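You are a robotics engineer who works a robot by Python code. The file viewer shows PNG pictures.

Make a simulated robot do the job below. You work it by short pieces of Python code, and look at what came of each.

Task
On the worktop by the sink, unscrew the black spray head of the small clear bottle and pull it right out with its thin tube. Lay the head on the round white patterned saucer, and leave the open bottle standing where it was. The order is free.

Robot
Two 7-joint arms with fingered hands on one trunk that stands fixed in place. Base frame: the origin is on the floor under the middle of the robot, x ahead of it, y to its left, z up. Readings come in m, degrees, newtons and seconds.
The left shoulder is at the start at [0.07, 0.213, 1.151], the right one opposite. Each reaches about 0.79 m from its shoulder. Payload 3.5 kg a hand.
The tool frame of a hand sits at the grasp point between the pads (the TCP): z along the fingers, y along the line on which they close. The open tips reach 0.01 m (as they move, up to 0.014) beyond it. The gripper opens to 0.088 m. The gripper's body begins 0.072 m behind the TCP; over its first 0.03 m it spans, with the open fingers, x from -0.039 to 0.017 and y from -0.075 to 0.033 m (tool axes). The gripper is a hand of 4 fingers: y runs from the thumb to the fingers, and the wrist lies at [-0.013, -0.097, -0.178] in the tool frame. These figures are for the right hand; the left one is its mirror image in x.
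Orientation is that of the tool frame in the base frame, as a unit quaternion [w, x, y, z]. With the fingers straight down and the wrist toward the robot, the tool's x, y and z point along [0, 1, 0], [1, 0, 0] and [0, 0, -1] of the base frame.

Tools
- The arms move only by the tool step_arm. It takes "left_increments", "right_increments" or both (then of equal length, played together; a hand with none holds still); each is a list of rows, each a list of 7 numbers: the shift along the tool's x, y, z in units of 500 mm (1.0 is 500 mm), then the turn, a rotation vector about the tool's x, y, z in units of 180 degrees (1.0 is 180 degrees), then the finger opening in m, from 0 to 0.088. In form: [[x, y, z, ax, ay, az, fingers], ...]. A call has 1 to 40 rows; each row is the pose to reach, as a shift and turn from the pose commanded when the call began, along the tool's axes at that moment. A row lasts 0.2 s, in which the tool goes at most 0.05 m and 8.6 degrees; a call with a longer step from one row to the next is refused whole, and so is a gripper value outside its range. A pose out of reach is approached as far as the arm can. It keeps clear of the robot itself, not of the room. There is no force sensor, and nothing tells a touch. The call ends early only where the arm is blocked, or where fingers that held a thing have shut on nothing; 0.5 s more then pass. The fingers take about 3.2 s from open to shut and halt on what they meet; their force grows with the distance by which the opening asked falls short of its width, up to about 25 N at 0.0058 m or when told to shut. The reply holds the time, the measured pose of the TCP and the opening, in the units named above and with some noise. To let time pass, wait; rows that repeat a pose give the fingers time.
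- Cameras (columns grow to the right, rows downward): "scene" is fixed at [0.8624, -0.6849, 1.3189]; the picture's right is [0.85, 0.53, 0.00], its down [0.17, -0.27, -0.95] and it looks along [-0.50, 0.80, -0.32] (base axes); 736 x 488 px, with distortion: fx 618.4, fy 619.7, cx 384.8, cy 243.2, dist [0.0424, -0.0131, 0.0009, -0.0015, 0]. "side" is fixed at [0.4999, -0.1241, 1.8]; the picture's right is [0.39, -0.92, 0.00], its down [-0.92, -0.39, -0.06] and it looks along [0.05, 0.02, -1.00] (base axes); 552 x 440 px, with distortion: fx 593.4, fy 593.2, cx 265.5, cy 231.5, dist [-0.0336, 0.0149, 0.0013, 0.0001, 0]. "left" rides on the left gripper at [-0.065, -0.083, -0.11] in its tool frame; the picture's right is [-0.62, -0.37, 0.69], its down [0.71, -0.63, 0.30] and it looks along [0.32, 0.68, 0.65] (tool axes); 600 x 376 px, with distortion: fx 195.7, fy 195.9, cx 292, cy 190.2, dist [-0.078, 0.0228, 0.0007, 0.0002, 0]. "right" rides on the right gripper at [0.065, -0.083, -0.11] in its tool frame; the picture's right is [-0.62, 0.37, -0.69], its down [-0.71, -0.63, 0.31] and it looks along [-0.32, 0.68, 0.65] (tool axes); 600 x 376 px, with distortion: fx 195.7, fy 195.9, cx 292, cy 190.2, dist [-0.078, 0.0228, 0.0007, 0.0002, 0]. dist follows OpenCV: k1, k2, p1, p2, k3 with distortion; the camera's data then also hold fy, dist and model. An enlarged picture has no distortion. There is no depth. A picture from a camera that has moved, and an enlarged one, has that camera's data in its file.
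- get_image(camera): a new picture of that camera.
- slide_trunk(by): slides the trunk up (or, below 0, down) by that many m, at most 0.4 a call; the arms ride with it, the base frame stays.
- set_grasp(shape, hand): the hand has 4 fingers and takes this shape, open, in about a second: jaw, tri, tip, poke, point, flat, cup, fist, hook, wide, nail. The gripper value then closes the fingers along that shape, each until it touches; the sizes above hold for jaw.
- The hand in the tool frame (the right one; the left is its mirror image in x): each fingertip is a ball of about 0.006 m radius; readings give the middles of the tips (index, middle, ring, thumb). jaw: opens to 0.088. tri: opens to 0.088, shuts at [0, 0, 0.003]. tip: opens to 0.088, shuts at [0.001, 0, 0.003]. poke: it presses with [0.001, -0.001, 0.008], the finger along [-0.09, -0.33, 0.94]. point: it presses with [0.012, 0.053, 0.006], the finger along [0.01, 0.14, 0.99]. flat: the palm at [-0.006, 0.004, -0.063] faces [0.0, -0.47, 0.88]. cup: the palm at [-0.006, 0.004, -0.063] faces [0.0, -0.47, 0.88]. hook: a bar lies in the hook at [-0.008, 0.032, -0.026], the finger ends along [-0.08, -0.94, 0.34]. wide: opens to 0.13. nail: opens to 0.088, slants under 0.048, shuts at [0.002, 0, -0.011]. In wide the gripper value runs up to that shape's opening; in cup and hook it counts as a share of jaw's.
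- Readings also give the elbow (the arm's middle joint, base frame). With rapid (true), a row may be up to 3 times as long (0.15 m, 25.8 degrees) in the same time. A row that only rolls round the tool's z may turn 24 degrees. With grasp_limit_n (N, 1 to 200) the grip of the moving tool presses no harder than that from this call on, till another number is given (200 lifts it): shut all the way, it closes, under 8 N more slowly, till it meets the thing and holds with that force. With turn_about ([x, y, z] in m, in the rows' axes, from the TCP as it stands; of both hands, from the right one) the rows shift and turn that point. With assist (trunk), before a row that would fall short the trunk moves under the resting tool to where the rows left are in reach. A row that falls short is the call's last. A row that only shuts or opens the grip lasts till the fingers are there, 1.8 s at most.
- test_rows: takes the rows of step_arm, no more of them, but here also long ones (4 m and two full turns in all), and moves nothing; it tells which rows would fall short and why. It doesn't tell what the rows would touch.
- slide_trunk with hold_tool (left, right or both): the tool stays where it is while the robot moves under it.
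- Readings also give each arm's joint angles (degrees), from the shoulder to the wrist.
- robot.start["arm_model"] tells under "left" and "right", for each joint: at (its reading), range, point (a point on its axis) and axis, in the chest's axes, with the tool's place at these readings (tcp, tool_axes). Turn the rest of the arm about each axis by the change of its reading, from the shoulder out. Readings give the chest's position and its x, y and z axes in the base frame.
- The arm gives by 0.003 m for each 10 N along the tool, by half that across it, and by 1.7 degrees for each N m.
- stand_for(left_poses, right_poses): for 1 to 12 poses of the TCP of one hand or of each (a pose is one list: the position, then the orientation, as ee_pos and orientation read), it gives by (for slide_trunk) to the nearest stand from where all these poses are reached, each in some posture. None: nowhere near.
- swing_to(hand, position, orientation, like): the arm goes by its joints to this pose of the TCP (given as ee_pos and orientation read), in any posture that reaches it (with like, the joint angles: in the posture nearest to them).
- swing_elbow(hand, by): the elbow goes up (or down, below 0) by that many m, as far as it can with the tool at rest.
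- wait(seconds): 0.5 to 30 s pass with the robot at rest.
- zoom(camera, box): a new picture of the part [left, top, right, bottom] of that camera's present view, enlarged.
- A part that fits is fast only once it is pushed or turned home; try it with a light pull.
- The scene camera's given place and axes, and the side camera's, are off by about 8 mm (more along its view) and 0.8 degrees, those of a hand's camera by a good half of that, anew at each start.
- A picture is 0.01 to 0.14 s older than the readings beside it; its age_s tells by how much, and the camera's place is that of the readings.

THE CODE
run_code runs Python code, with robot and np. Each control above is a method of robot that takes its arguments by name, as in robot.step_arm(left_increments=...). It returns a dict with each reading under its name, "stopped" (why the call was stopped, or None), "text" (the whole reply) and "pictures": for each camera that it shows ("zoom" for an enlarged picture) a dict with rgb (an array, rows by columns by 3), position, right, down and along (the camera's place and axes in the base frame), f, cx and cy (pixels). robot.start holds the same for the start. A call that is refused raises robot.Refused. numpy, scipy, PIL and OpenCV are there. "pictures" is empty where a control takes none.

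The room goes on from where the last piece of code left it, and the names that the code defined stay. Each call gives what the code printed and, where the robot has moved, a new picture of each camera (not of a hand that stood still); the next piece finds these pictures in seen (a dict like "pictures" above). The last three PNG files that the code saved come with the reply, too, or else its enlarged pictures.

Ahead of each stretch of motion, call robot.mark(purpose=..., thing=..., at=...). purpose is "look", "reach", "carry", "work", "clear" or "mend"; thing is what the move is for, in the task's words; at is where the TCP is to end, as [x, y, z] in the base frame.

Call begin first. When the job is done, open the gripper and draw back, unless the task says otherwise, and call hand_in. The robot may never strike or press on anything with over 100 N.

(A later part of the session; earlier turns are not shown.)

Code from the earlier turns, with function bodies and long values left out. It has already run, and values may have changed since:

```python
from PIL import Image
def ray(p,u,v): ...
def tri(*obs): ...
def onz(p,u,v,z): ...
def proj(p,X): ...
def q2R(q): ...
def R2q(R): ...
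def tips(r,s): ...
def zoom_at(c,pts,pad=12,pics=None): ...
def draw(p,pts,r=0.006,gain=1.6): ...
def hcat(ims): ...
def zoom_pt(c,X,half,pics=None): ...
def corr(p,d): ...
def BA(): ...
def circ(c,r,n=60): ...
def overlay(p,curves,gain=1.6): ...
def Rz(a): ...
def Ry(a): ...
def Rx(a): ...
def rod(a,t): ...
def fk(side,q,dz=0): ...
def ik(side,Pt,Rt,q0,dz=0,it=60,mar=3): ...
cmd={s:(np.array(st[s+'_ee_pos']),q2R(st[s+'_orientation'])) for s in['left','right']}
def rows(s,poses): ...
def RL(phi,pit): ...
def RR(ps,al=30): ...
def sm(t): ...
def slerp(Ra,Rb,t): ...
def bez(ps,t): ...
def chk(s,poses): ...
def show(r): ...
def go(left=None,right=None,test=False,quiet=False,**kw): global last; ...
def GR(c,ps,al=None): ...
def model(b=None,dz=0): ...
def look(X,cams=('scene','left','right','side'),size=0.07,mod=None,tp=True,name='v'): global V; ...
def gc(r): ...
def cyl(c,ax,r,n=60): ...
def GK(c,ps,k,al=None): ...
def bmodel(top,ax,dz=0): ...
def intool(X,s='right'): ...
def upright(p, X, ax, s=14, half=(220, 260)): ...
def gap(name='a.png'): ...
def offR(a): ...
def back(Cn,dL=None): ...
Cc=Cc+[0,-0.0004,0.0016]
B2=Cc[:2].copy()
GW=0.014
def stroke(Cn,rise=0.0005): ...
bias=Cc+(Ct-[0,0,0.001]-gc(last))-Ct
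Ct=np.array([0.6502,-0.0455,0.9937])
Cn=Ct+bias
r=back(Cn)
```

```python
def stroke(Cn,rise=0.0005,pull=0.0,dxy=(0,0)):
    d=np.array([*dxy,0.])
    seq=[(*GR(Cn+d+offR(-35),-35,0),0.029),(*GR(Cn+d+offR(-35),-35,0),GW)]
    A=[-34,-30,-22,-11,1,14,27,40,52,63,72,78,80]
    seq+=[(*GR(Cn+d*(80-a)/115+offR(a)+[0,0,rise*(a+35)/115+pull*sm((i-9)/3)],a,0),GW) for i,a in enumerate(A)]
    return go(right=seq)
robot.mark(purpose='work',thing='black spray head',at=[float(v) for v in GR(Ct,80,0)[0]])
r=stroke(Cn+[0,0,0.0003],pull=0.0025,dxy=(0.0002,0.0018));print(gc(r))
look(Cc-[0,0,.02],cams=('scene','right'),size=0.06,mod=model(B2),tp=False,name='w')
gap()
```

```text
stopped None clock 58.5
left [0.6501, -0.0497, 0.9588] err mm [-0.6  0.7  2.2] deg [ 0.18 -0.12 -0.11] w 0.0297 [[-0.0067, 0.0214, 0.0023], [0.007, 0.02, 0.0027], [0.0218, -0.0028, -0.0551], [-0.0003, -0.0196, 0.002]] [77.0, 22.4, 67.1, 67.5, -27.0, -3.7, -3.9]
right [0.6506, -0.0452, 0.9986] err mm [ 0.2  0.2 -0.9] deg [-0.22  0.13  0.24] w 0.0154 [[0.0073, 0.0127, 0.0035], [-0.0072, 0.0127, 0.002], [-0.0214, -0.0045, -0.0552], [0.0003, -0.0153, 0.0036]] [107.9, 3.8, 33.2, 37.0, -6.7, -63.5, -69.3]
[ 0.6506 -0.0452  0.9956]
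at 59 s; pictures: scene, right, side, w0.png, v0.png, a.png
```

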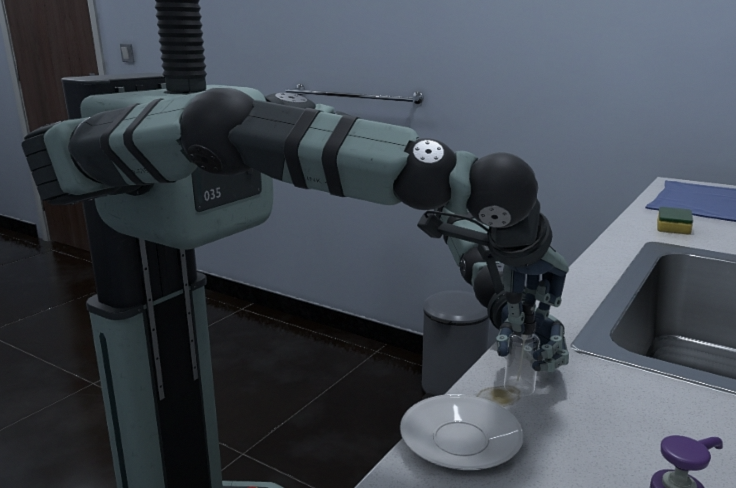

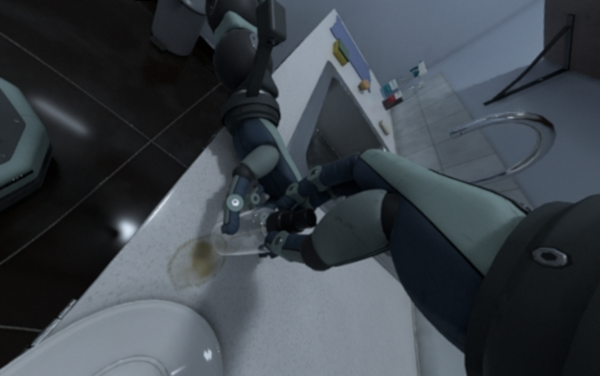

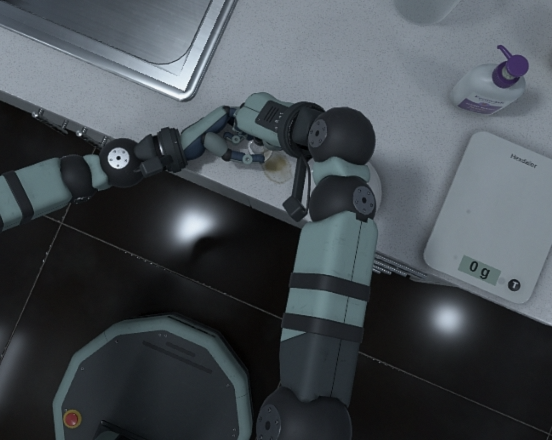

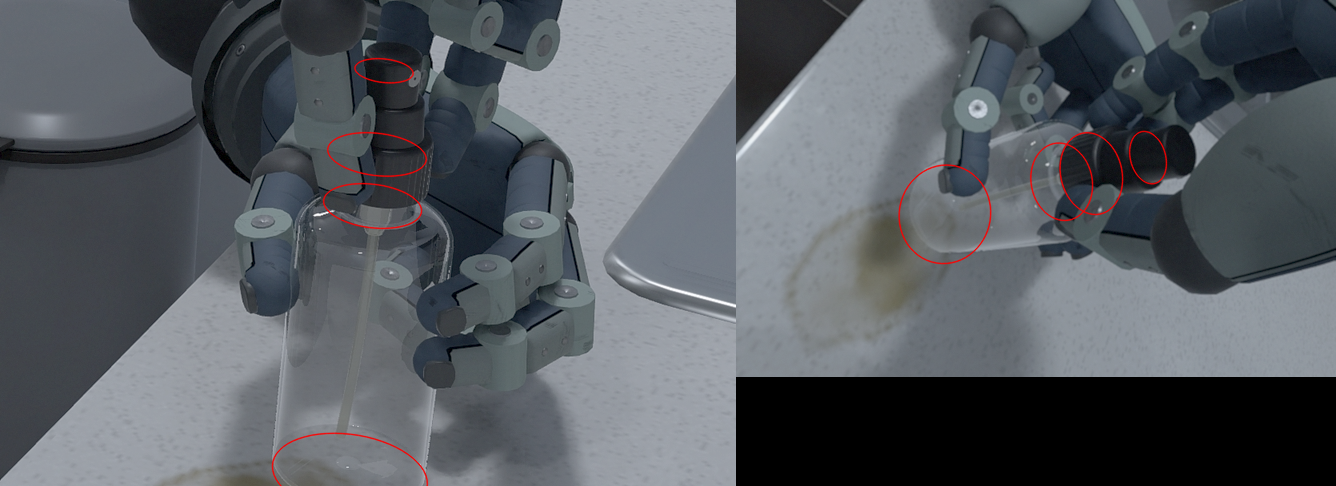

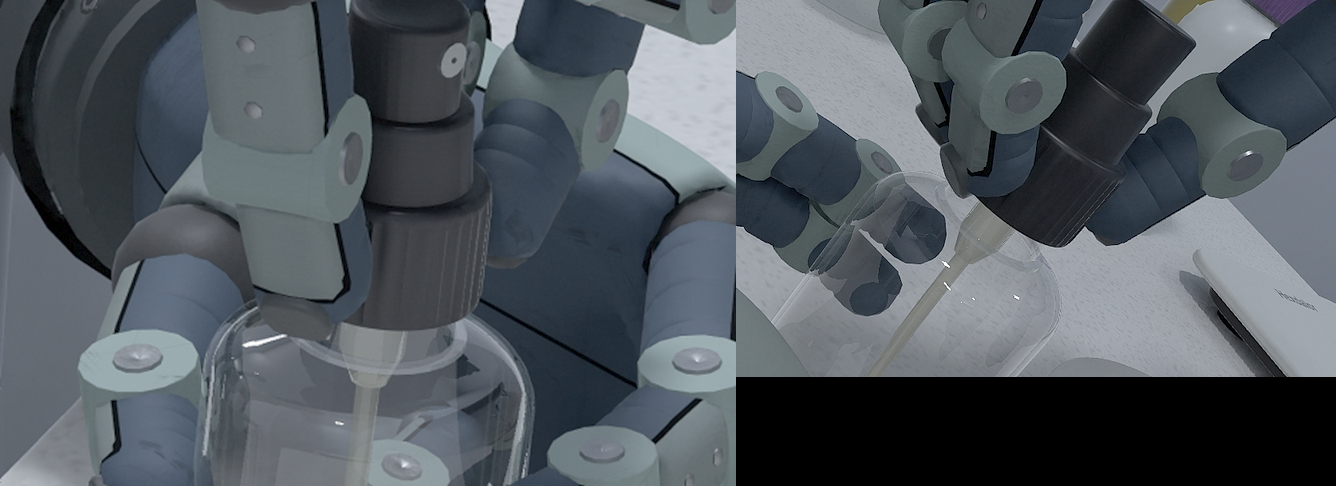

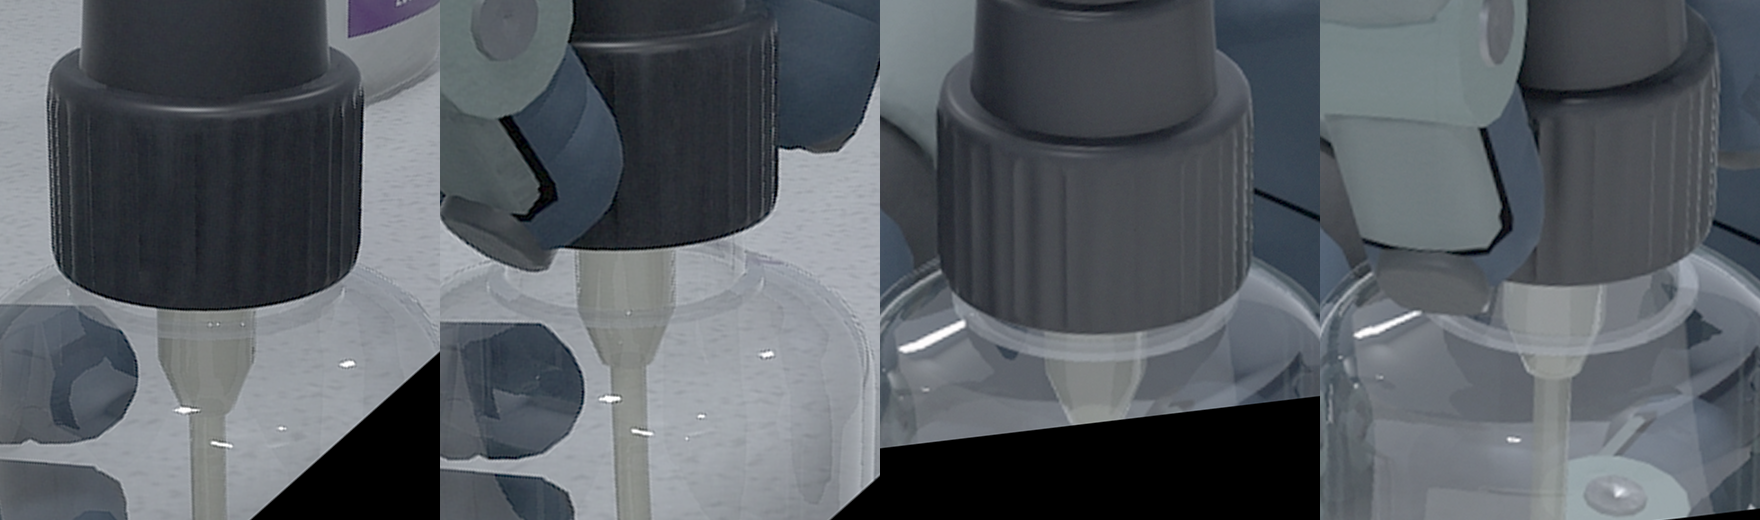

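```python
Ct=np.array([0.6502,-0.0445,0.9947])
robot.mark(purpose='work',thing='black spray head',at=[float(v) for v in GR(Ct,-35,0)[0]])
Cn=Cn+[0,0,0.0013];r=back(Cn+[0.0003,0.0018,0])
print(gc(r))
gap()
```

```text
stopped None clock 61.8
left [0.6497, -0.049, 0.9588] err mm [-1.   1.4  2.2] deg [ 0.18 -0.12 -0.11] w 0.0297 [[-0.0067, 0.0214, 0.0023], [0.007, 0.02, 0.0027], [0.0218, -0.0028, -0.0551], [-0.0004, -0.0196, 0.0021]] [76.9, 22.3, 67.1, 67.2, -27.1, -3.8, -3.9]
right [0.6514, -0.0432, 0.9988] err mm [0.2 2.2 2.2] deg [ 0.21 -0.15 -0.33] w 0.0312 [[0.0078, 0.0234, 0.0031], [-0.0075, 0.023, 0.0043], [-0.022, -0.006, -0.047], [0.0007, -0.0238, 0.0025]] [115.5, -20.3, 32.9, 43.0, 64.5, -26.4, 9.5]
[ 0.6514 -0.0432  0.9958]
at 62 s; pictures: scene, right, side, v0.png, a.png
```

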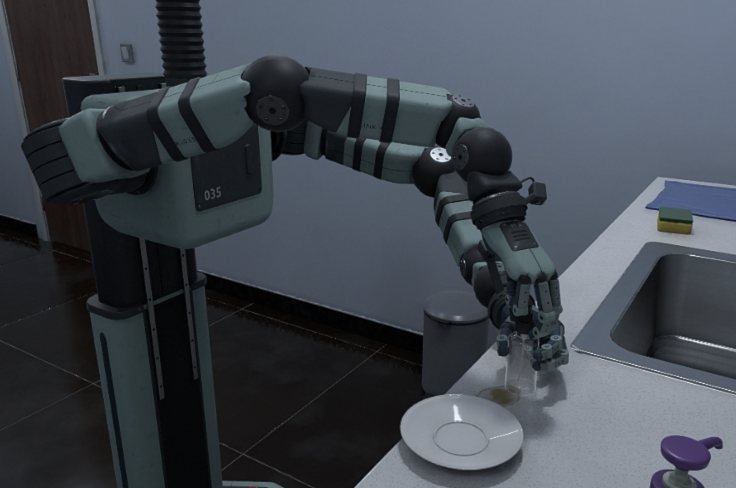

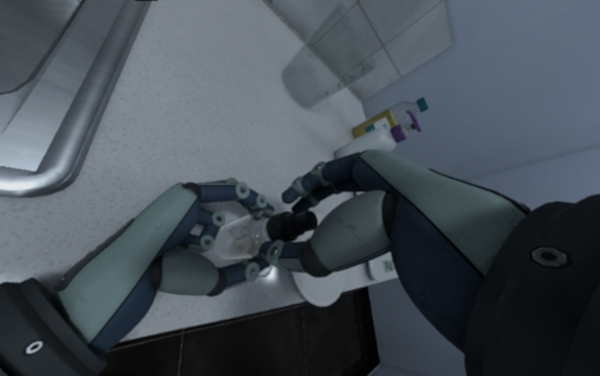

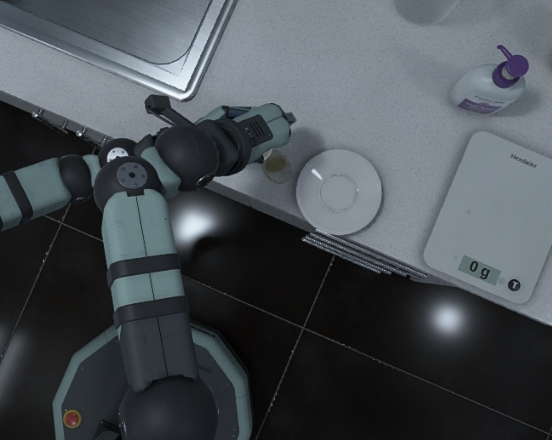

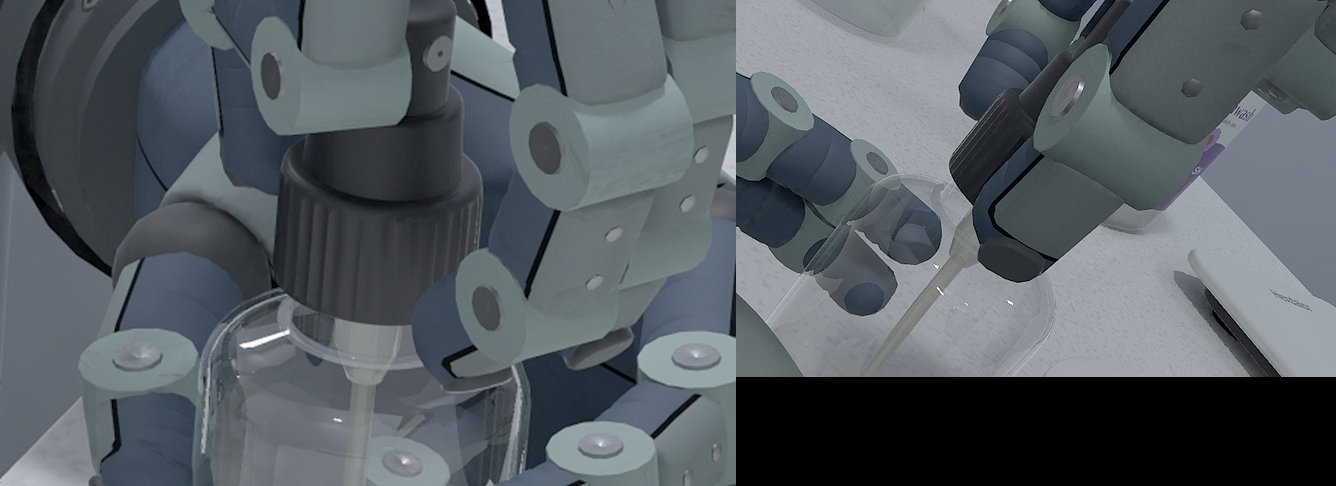

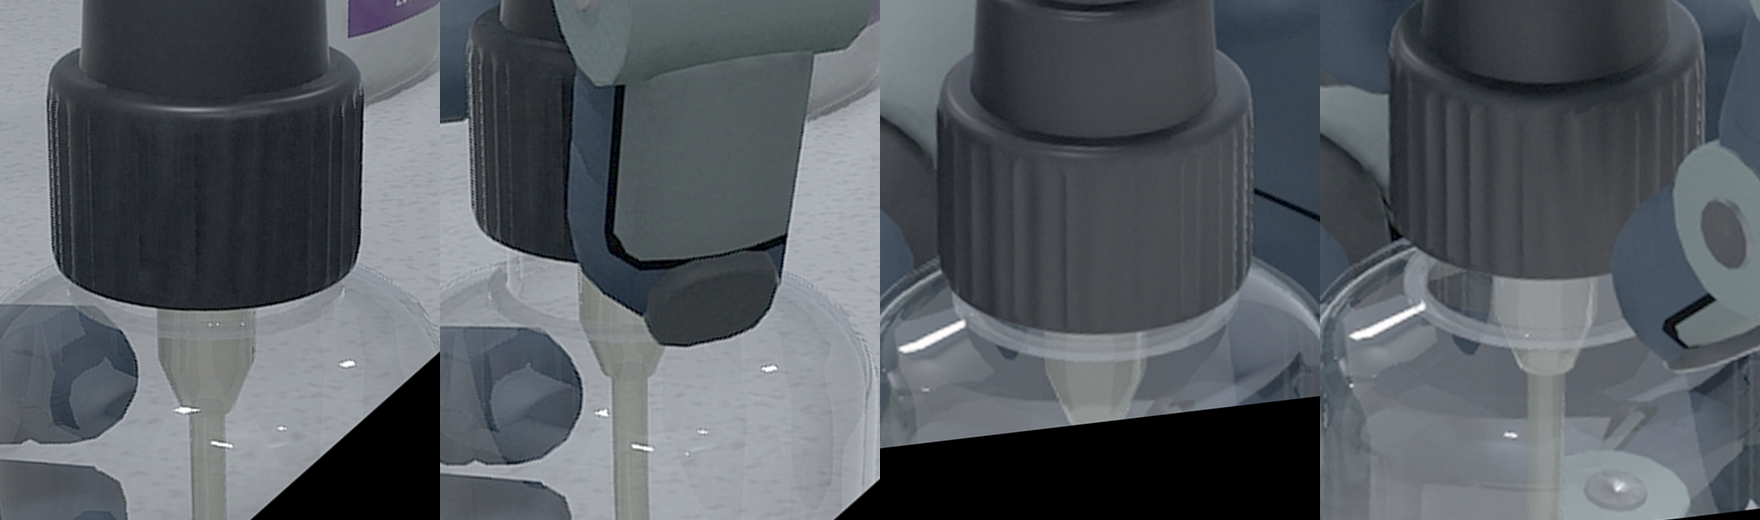

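```python
robot.mark(purpose='work',thing='black spray head',at=[float(v) for v in GR(Ct,80,0)[0]])
Cn=Cn+[-0.0007,-0.0003,-0.0015]
r=stroke(Cn,rise=0.001,pull=0.003,dxy=(-0.0002,0.0013));print(gc(r))
look(Cc-[0,0,.02],cams=('scene','right'),size=0.06,mod=model(B2),tp=False,name='w')
gap()
```

```text
stopped None clock 66.6
left [0.6498, -0.0497, 0.9587] err mm [-0.9  0.7  2.1] deg [ 0.25 -0.18 -0.06] w 0.0298 [[-0.0068, 0.0197, 0.0033], [0.007, 0.02, 0.0027], [0.0218, -0.0028, -0.0551], [0.0004, -0.0219, 0.0015]] [77.0, 22.4, 67.1, 67.4, -27.0, -3.7, -3.9]
right [0.6477, -0.0444, 1.001] err mm [-2.   1.3  1. ] deg [0.   0.   0.02] w 0.016 [[0.0083, 0.014, 0.0033], [-0.0081, 0.0134, 0.0032], [-0.0205, -0.0033, -0.0545], [-0.0001, -0.0138, 0.0018]] [108.8, 4.2, 33.6, 38.7, -5.6, -62.6, -69.9]
[ 0.6477 -0.0444  0.998 ]
at 67 s; pictures: scene, right, side, w0.png, v0.png, a.png
```

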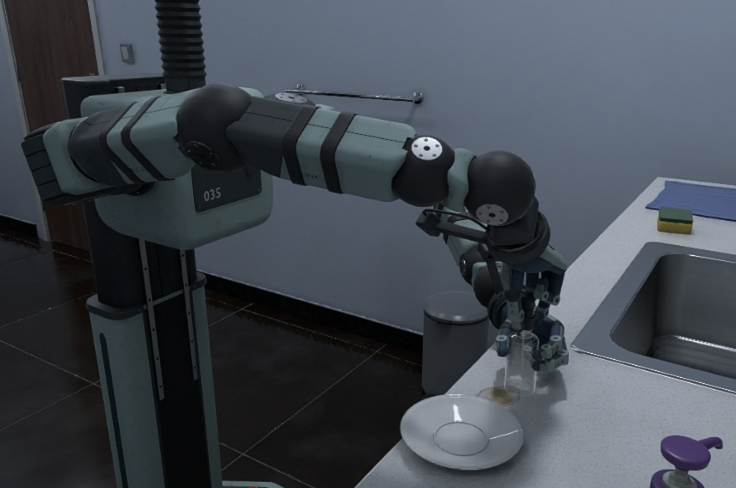

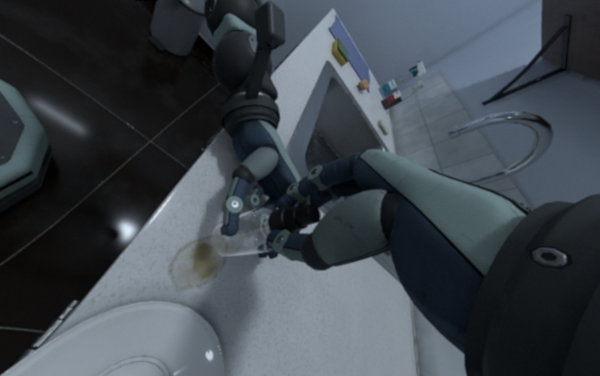

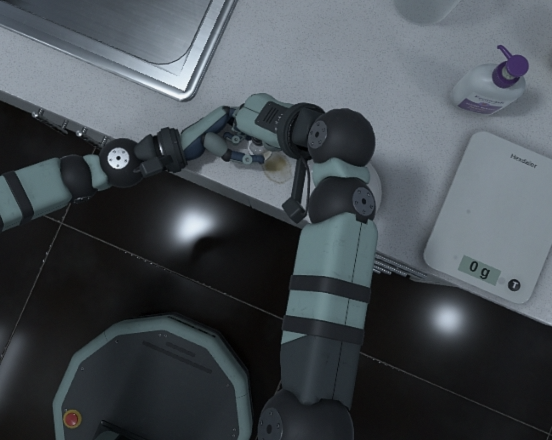

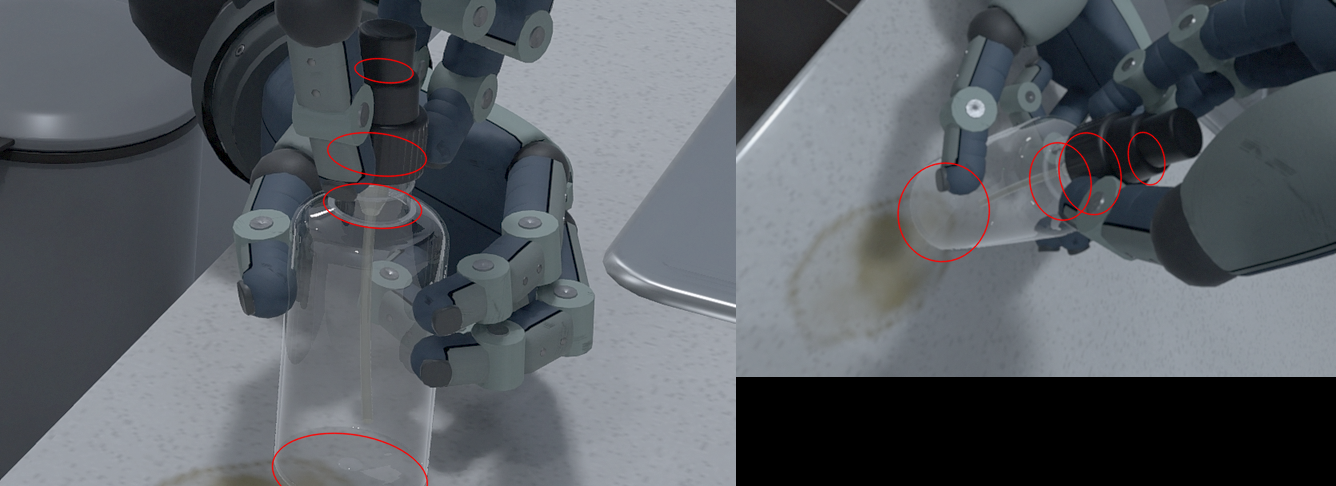

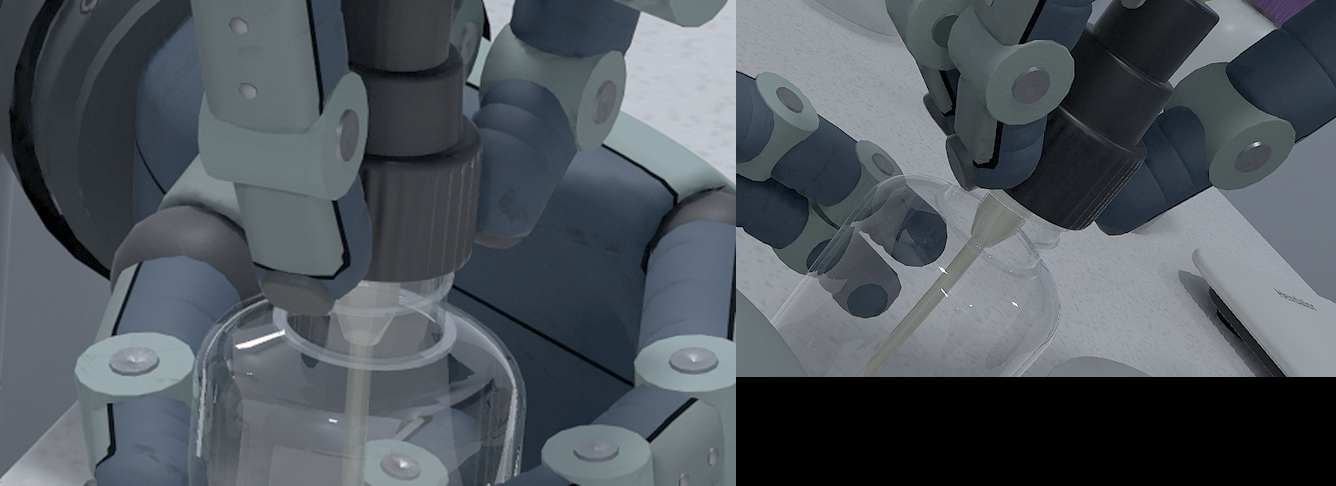

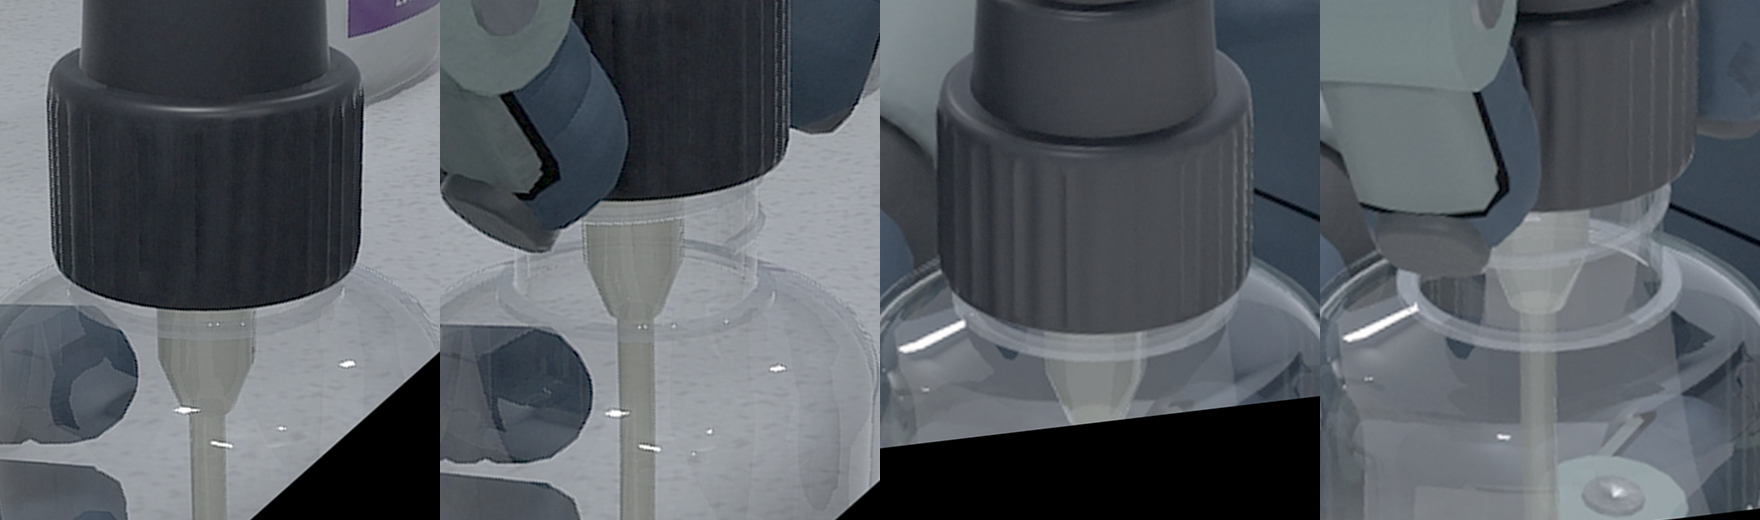

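```python
neck=tri((V['scene'],364,325),(V['left'],259,232));print('neck ring',neck)
look(np.array([0.652,-0.045,0.94]),cams=('scene','right','left','side'),size=0.04,tp=False,name='w')
p0,R0c=cmd['right']
seq=[(p0+[0,0,0.045],R0c,GW),(p0+[0,0,0.09],R0c,GW),(np.array([0.63,-0.12,1.07]),RR(85,-25),GW),(np.array([0.615,-0.18,0.98]),RR(90,-60),GW),(np.array([0.615,-0.18,0.93]),RR(90,-60),GW)]
print(go(right=seq,test=True))
```

```text
neck ring (array([ 0.6504, -0.0459,  0.9833]), [array([-0.0004, -0.0002, -0.0002]), array([0.0004, 0.0002, 0.0002])])
every row is in reach
right fingertips at the last pose, as now bent (base frame): [[0.613, -0.165, 0.923], [0.621, -0.165, 0.937], [0.578, -0.183, 0.977], [0.617, -0.193, 0.93]]
at 67 s; pictures: scene, side, w0.png, w1.png
```

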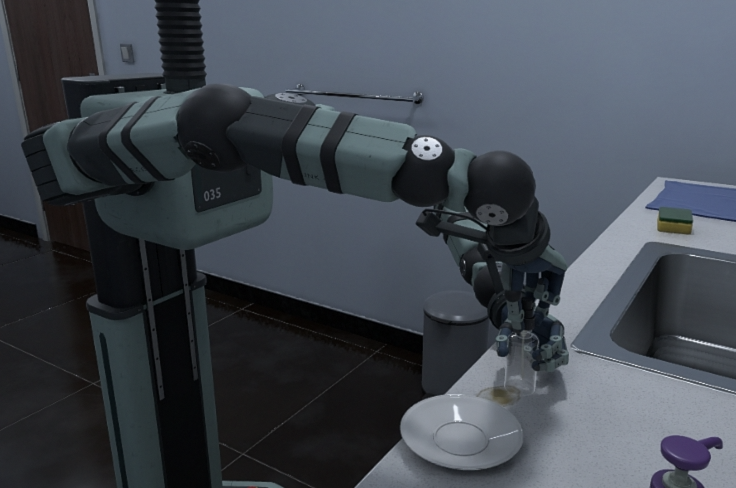

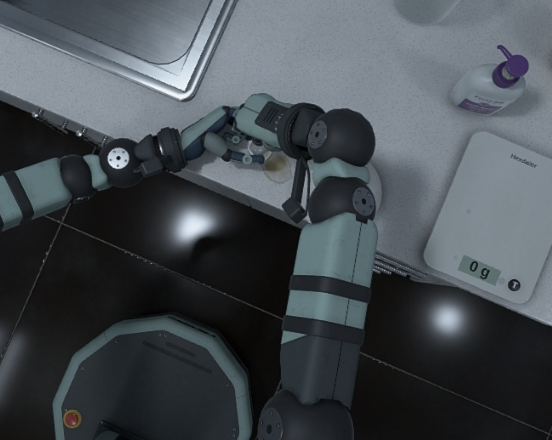

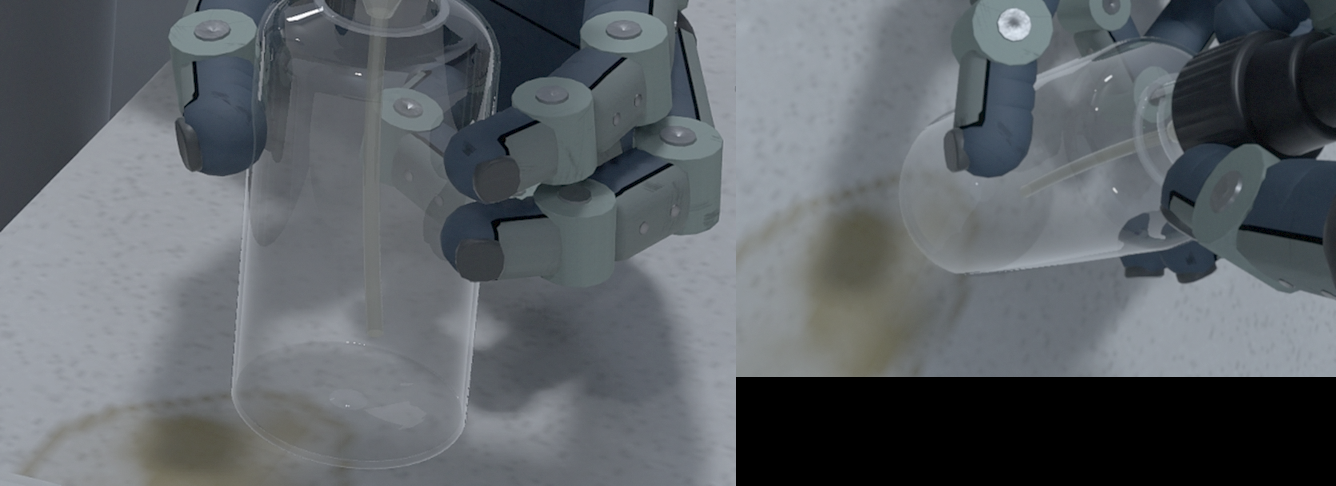

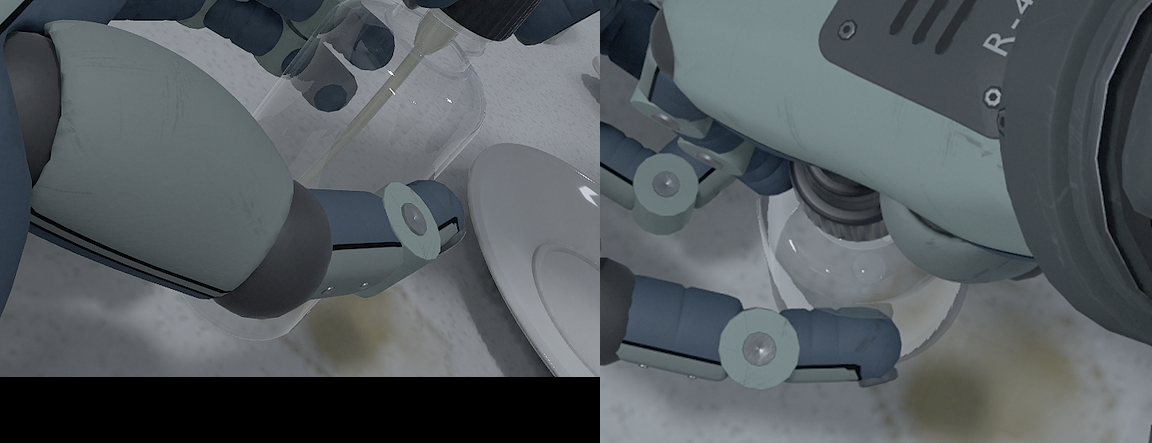

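```python
tt=onz(V['scene'],376,331,0.9245);print('tip',tt,tri((V['scene'],376,331),(V['right'],287,190)),'bottom',onz(V['scene'],347,400,0.912))
p0,R0c=cmd['right']
robot.mark(purpose='work',thing='black spray head',at=[float(v) for v in p0+[-0.003,0,0.09]])
seq=[(p0+np.array([-0.002*sm(t)**2,0,0.09*sm(t)]),R0c,GW) for t in np.linspace(0,1,11)[1:]]
r=go(right=seq);print(gc(r))
look(np.array([0.65,-0.045,1.04]),cams=('scene','right','left'),size=0.08,tp=False,name='w')
```

```text
tip [ 0.6526 -0.0428  0.9245] (array([ 0.6538, -0.0434,  0.9258]), [array([-0.0008, -0.0006, -0.0006]), array([0.0008, 0.0006, 0.0006])]) bottom [ 0.6495 -0.0449  0.912 ]
stopped None clock 69.9
left [0.6498, -0.0496, 0.9588] err mm [-0.9  0.8  2.2] deg [ 0.25 -0.18 -0.06] w 0.0294 [[-0.0067, 0.0207, 0.0033], [0.0079, 0.0213, 0.0028], [0.0218, -0.0028, -0.0551], [0.0004, -0.0219, 0.0015]] [77.0, 22.4, 67.1, 67.4, -27.0, -3.7, -4.0]
right [0.6474, -0.0461, 1.0919] err mm [-0.3 -0.4  1.9] deg [0.   0.   0.02] w 0.0164 [[0.0069, 0.0135, 0.0029], [-0.0081, 0.0128, 0.0024], [-0.0205, -0.0033, -0.0545], [-0.0001, -0.0138, 0.0018]] [113.2, 1.7, 36.0, 28.0, -3.9, -75.3, -66.1]
[ 0.6474 -0.0461  1.0889]
at 70 s; pictures: scene, right, side, w0.png, w1.png
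```

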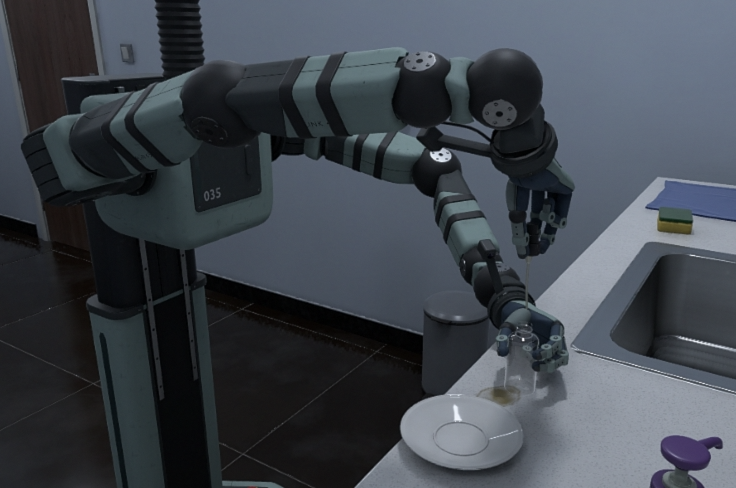

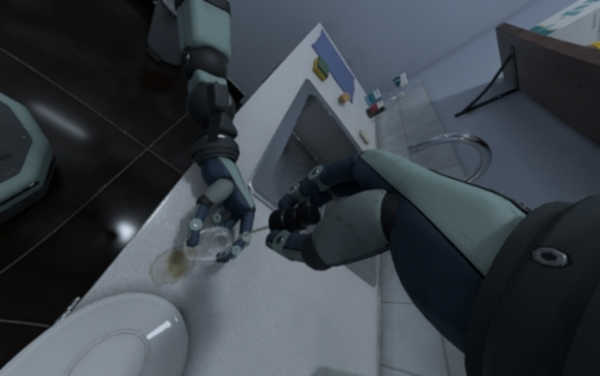

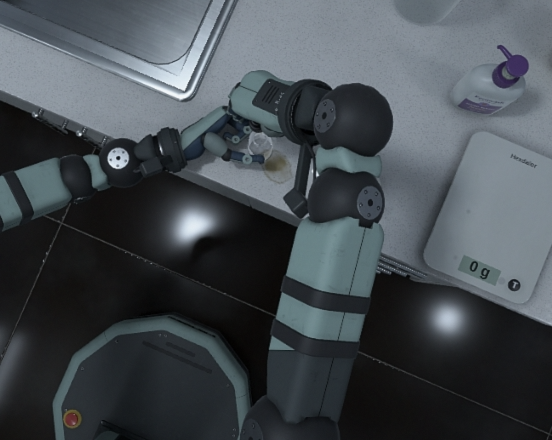

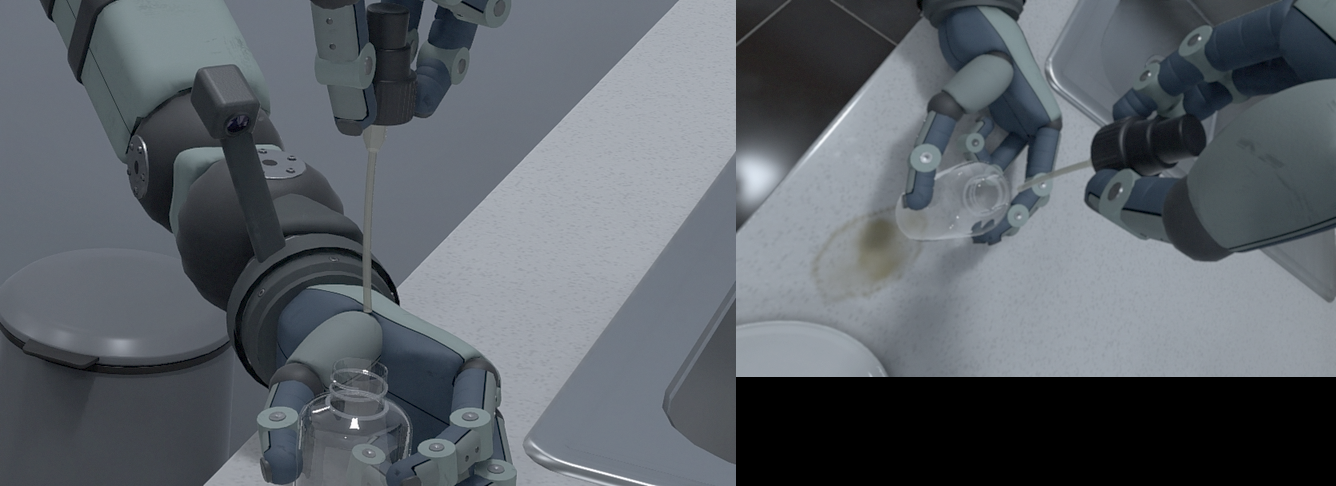

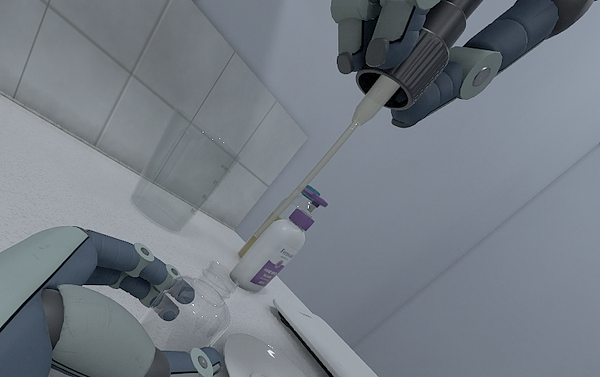

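```python
tt=tri((V['scene'],367,312),(V['left'],242,255));cb=tri((V['scene'],380,115),(V['left'],384,90));print(tt,cb)
kt,kc=intool(tt[0]),intool(cb[0]);print(kt,kc)
p0=cmd['right'][0];ph=np.array([0.6145,-0.181,0.965]);GA=28
print('tip at hover',ph+RR(90,GA-90)@kt)
N=18;ts=np.linspace(0,1,N+1)[1:]
Rs=[(bez([p0,p0+[-0.01,-0.07,0.005],ph+[0,0,0.07],ph],sm(t)),RR(80+10*sm(t/0.85),(GA-90)*sm(t/0.85)),GW) for t in ts]
pl,Rl=cmd['left'];pe=pl+[-0.03,0.11,0.06]
Ls=[(bez([pl,pl-0.06*Rl[:,2]+[0,0,0.004],pe-[-0.015,0.02,0.035],pe],sm((i-5)/12)),Rl,min(0.075,0.034+0.0055*i)) for i in range(N)]
print(chk('right',Rs),chk('left',Ls));tx=go(Ls,Rs,test=True);print(tx)
if 'every row' in tx and 'short' not in tx:
    robot.mark(purpose='carry',thing='black spray head',at=[0.6145,-0.181,0.933])
    r=go(Ls,Rs)
    look(np.array([0.635,-0.178,0.94]),size=0.06,tp=False,name='w')
```

```text
(array([ 0.6458, -0.0368,  1.0106]), [array([0.0017, 0.0012, 0.0014]), array([-0.0017, -0.0012, -0.0014])]) (array([ 0.6494, -0.0449,  1.0834]), [array([-0.0001,  0.0001,  0.0005]), array([ 0.0001, -0.0001, -0.0005])])
[0.0032 0.0088 0.0813] [-0.0018  0.0015  0.0085]
tip at hover [ 0.6848 -0.1722  0.924 ]
(np.float64(0.017355960033233496), np.float64(6.145780381365205)) (np.float64(0.016171082685403543), np.float64(0.0))
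every row is in reach
left fingertips at the last pose, as now bent (base frame): [[0.64, 0.058, 1.025], [0.64, 0.059, 1.01], [0.614, 0.117, 1.001], [0.598, 0.058, 1.018]]
right fingertips at the last pose, as now bent (base frame): [[0.614, -0.166, 0.959], [0.621, -0.167, 0.972], [0.575, -0.184, 1.01], [0.616, -0.194, 0.965]]
stopped None clock 74.7
left [0.6193, 0.0609, 1.0177] err mm [-1.4  1.3  1.1] deg [ 0.18 -0.12 -0.11] w 0.0754 [[-0.0077, 0.0423, 0.0044], [0.0067, 0.044, 0.0029], [0.0214, -0.0062, -0.046], [0.0003, -0.0443, 0.0036]] [87.0, 44.3, 64.9, 87.5, -23.9, -7.6, -4.3]
right [0.615, -0.18, 0.9656] err mm [0.5 1.  0.6] deg [-0.   -0.42  0.  ] w 0.0162 [[0.0081, 0.0134, 0.0035], [-0.007, 0.0134, 0.0029], [-0.0205, -0.0033, -0.0545], [-0.0009, -0.0137, 0.0025]] [125.5, 32.1, 8.2, 103.6, -37.1, 10.4, -139.2]
at 75 s; pictures: scene, right, left, side, w0.png, w1.png
```

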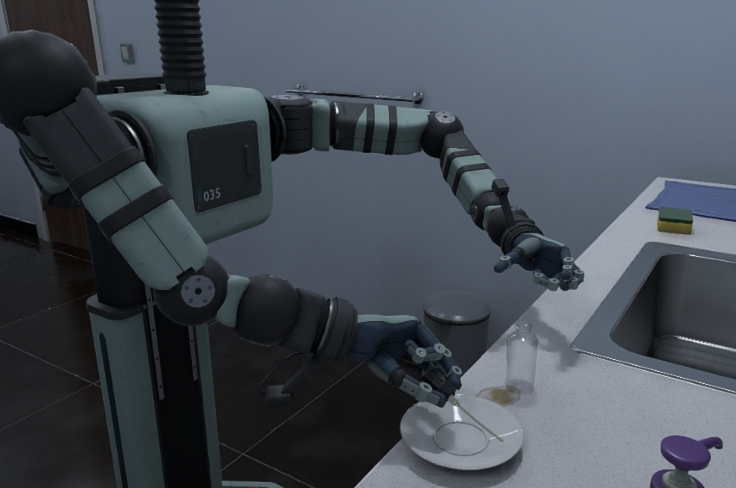

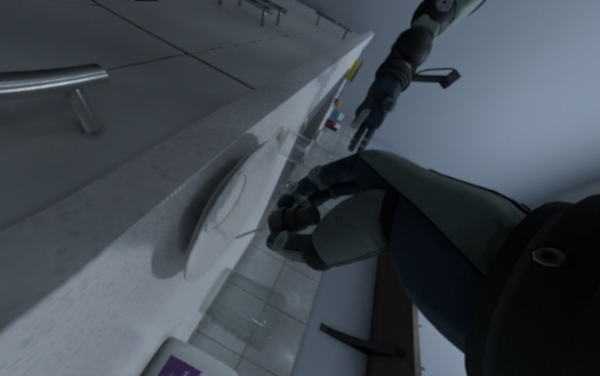

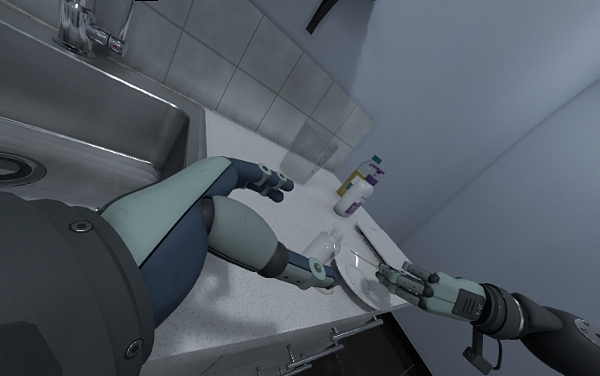

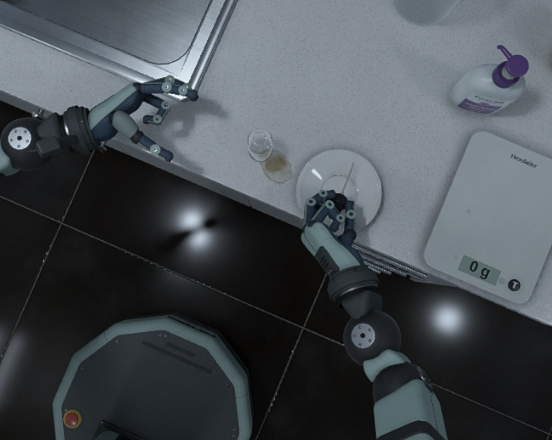

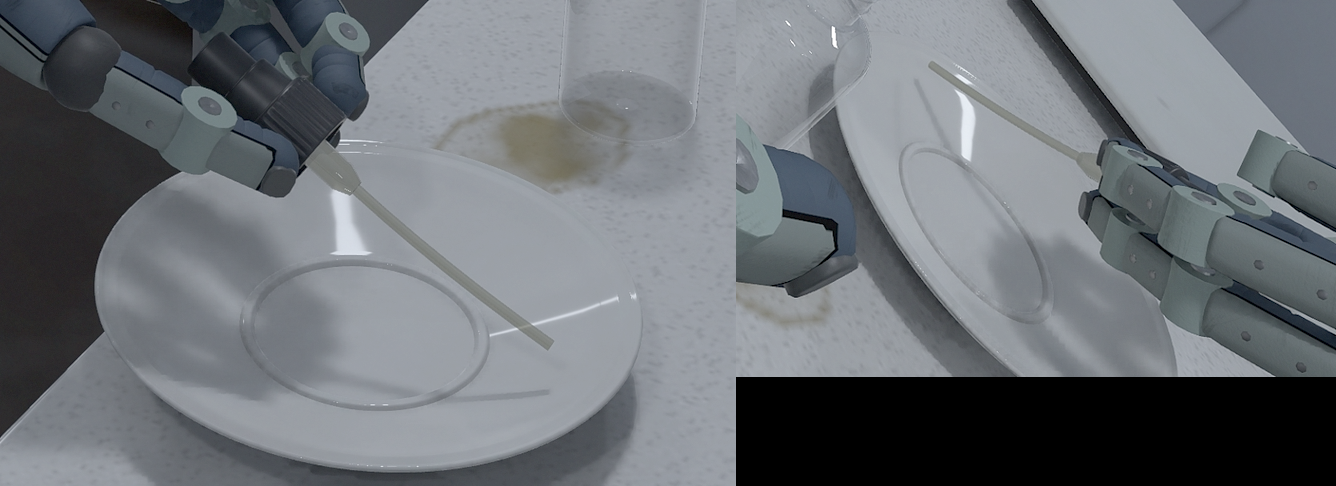

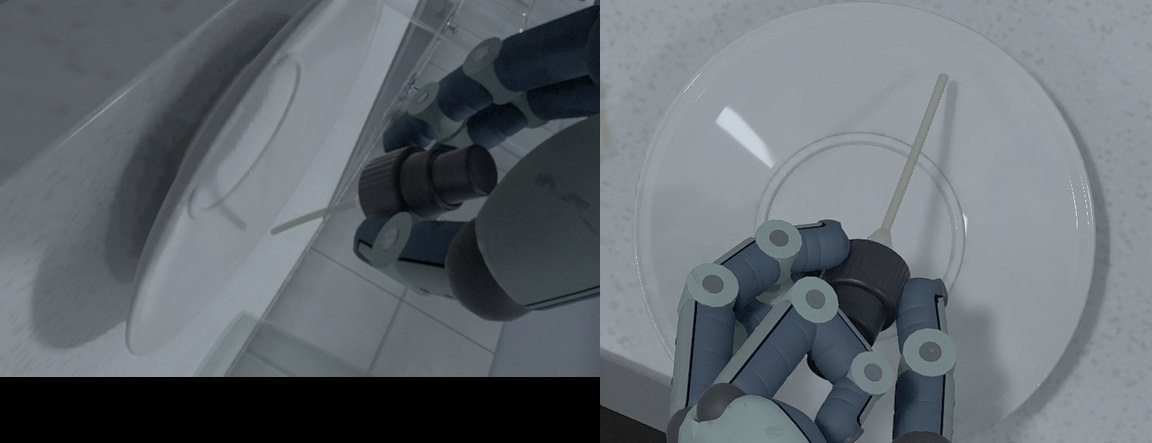

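```python
tt=tri((V['scene'],550,346),(V['side'],344,74),(V['left'],194,63));print(tt);kt=intool(tt[0]);print(kt)
j=tri((V['scene'],355,191),(V['side'],284,231),(V['left'],343,158));print(j,intool(j[0]))
pip=tri((V['left'],460,300),(V['side'],104,318));print('index pip',pip,intool(pip[0]))
pipm=tri((V['left'],452,200),(V['side'],113,284));print('middle pip top',pipm,intool(pipm[0]))
th=tri((V['scene'],209,105),(V['side'],331,352));print('thumb ip top',th,intool(th[0]))
Sc=np.array([0.6335,-0.1758])
cs2=[circ([*Sc,0.9152],.028),circ([*Sc,0.926],.0635)]
Image.fromarray(hcat([overlay(V[c],cs2) for c in['scene','left','right']])).save('a.png')
def sz(X):
    r_=np.linalg.norm(X[:2]-Sc);return np.interp(r_,[0,.026,.028,.03,.058,.0635,.065],[.9138,.9138,.9156,.9148,.9255,.9265,.909])
pts=dict(itip=([.008,.016,.003],.0065),dip=([.0165,.027,-.006],.003),dip2=([.0165,.032,-.010],.001),pip=([.02,.04,-.022],.001),pip2=([.02,.045,-.03],.001),th=([.009,-.025,-.012],.002),col=([.0113,0,.007],0))
for ga in[12,16,20,24,28]:
  for x,y in[(.6145,-.181),(.617,-.184)]:
    R=RR(90,ga-90);print(ga,x,y,{n:round(float(sz(np.array([x,y,0])+R@k_)-(R@k_)[2]+r_),4) for n,(k_,r_) in pts.items()},'tip',round(sz(np.array([x,y,0])+R@kt)-(R@kt)[2]+.0013,4))
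```

```text
(array([ 0.682 , -0.1793,  0.9326]), [array([-0.0009, -0.0008, -0.0006]), array([-0.0007,  0.0005, -0.0002]), array([0.0016, 0.0003, 0.0008])])
[-0.0018  0.0007  0.0746]
(array([ 0.6325, -0.1795,  0.9554]), [array([-0.0009, -0.0007, -0.0005]), array([-0.0008,  0.0005, -0.0001]), array([0.0016, 0.0002, 0.0006])]) [0.0009 0.0005 0.0203]
index pip (array([ 0.5874, -0.1442,  0.9728]), [array([-0.0025, -0.0003, -0.0003]), array([0.0025, 0.0003, 0.0003])]) [ 0.0063  0.0358 -0.0278]
middle pip top (array([ 0.5993, -0.1419,  0.9869]), [array([0.0019, 0.0004, 0.0002]), array([-0.0019, -0.0004, -0.0002])]) [-0.0116  0.0381 -0.0238]
thumb ip top (array([ 0.604 , -0.2007,  0.9794]), [array([-0.0001, -0.0001, -0.    ]), array([0.0001, 0.0001, 0.    ])]) [-0.0071 -0.0207 -0.0162]
12 0.6145 -0.181 {'itip': 0.9287, 'dip': 0.9349, 'dip2': 0.9344, 'pip': 0.941, 'pip2': 0.9233, 'th': 0.9286, 'col': 0.9263} tip 0.9392
12 0.617 -0.184 {'itip': 0.9287, 'dip': 0.9334, 'dip2': 0.9329, 'pip': 0.9395, 'pip2': 0.9406, 'th': 0.9288, 'col': 0.9263} tip 0.9403
16 0.6145 -0.181 {'itip': 0.9288, 'dip': 0.9345, 'dip2': 0.9337, 'pip': 0.9394, 'pip2': 0.921, 'th': 0.9278, 'col': 0.9266} tip 0.9439
16 0.617 -0.184 {'itip': 0.9288, 'dip': 0.9331, 'dip2': 0.9323, 'pip': 0.938, 'pip2': 0.9383, 'th': 0.9279, 'col': 0.9266} tip 0.945
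20 0.6145 -0.181 {'itip': 0.9288, 'dip': 0.934, 'dip2': 0.933, 'pip': 0.9378, 'pip2': 0.9185, 'th': 0.9269, 'col': 0.9268} tip 0.9483
20 0.617 -0.184 {'itip': 0.9288, 'dip': 0.9326, 'dip2': 0.9315, 'pip': 0.9364, 'pip2': 0.936, 'th': 0.927, 'col': 0.9268} tip 0.9494
24 0.6145 -0.181 {'itip': 0.9288, 'dip': 0.9335, 'dip2': 0.9321, 'pip': 0.9359, 'pip2': 0.9161, 'th': 0.9259, 'col': 0.927} tip 0.9525
24 0.617 -0.184 {'itip': 0.9288, 'dip': 0.9321, 'dip2': 0.9307, 'pip': 0.9346, 'pip2': 0.9308, 'th': 0.9261, 'col': 0.927} tip 0.9536
28 0.6145 -0.181 {'itip': 0.9288, 'dip': 0.9329, 'dip2': 0.9312, 'pip': 0.934, 'pip2': 0.9136, 'th': 0.925, 'col': 0.9271} tip 0.9564
28 0.617 -0.184 {'itip': 0.9288, 'dip': 0.9315, 'dip2': 0.9298, 'pip': 0.9328, 'pip2': 0.9251, 'th': 0.9251, 'col': 0.9271} tip 0.9575
at 75 s; pictures: a.png
```

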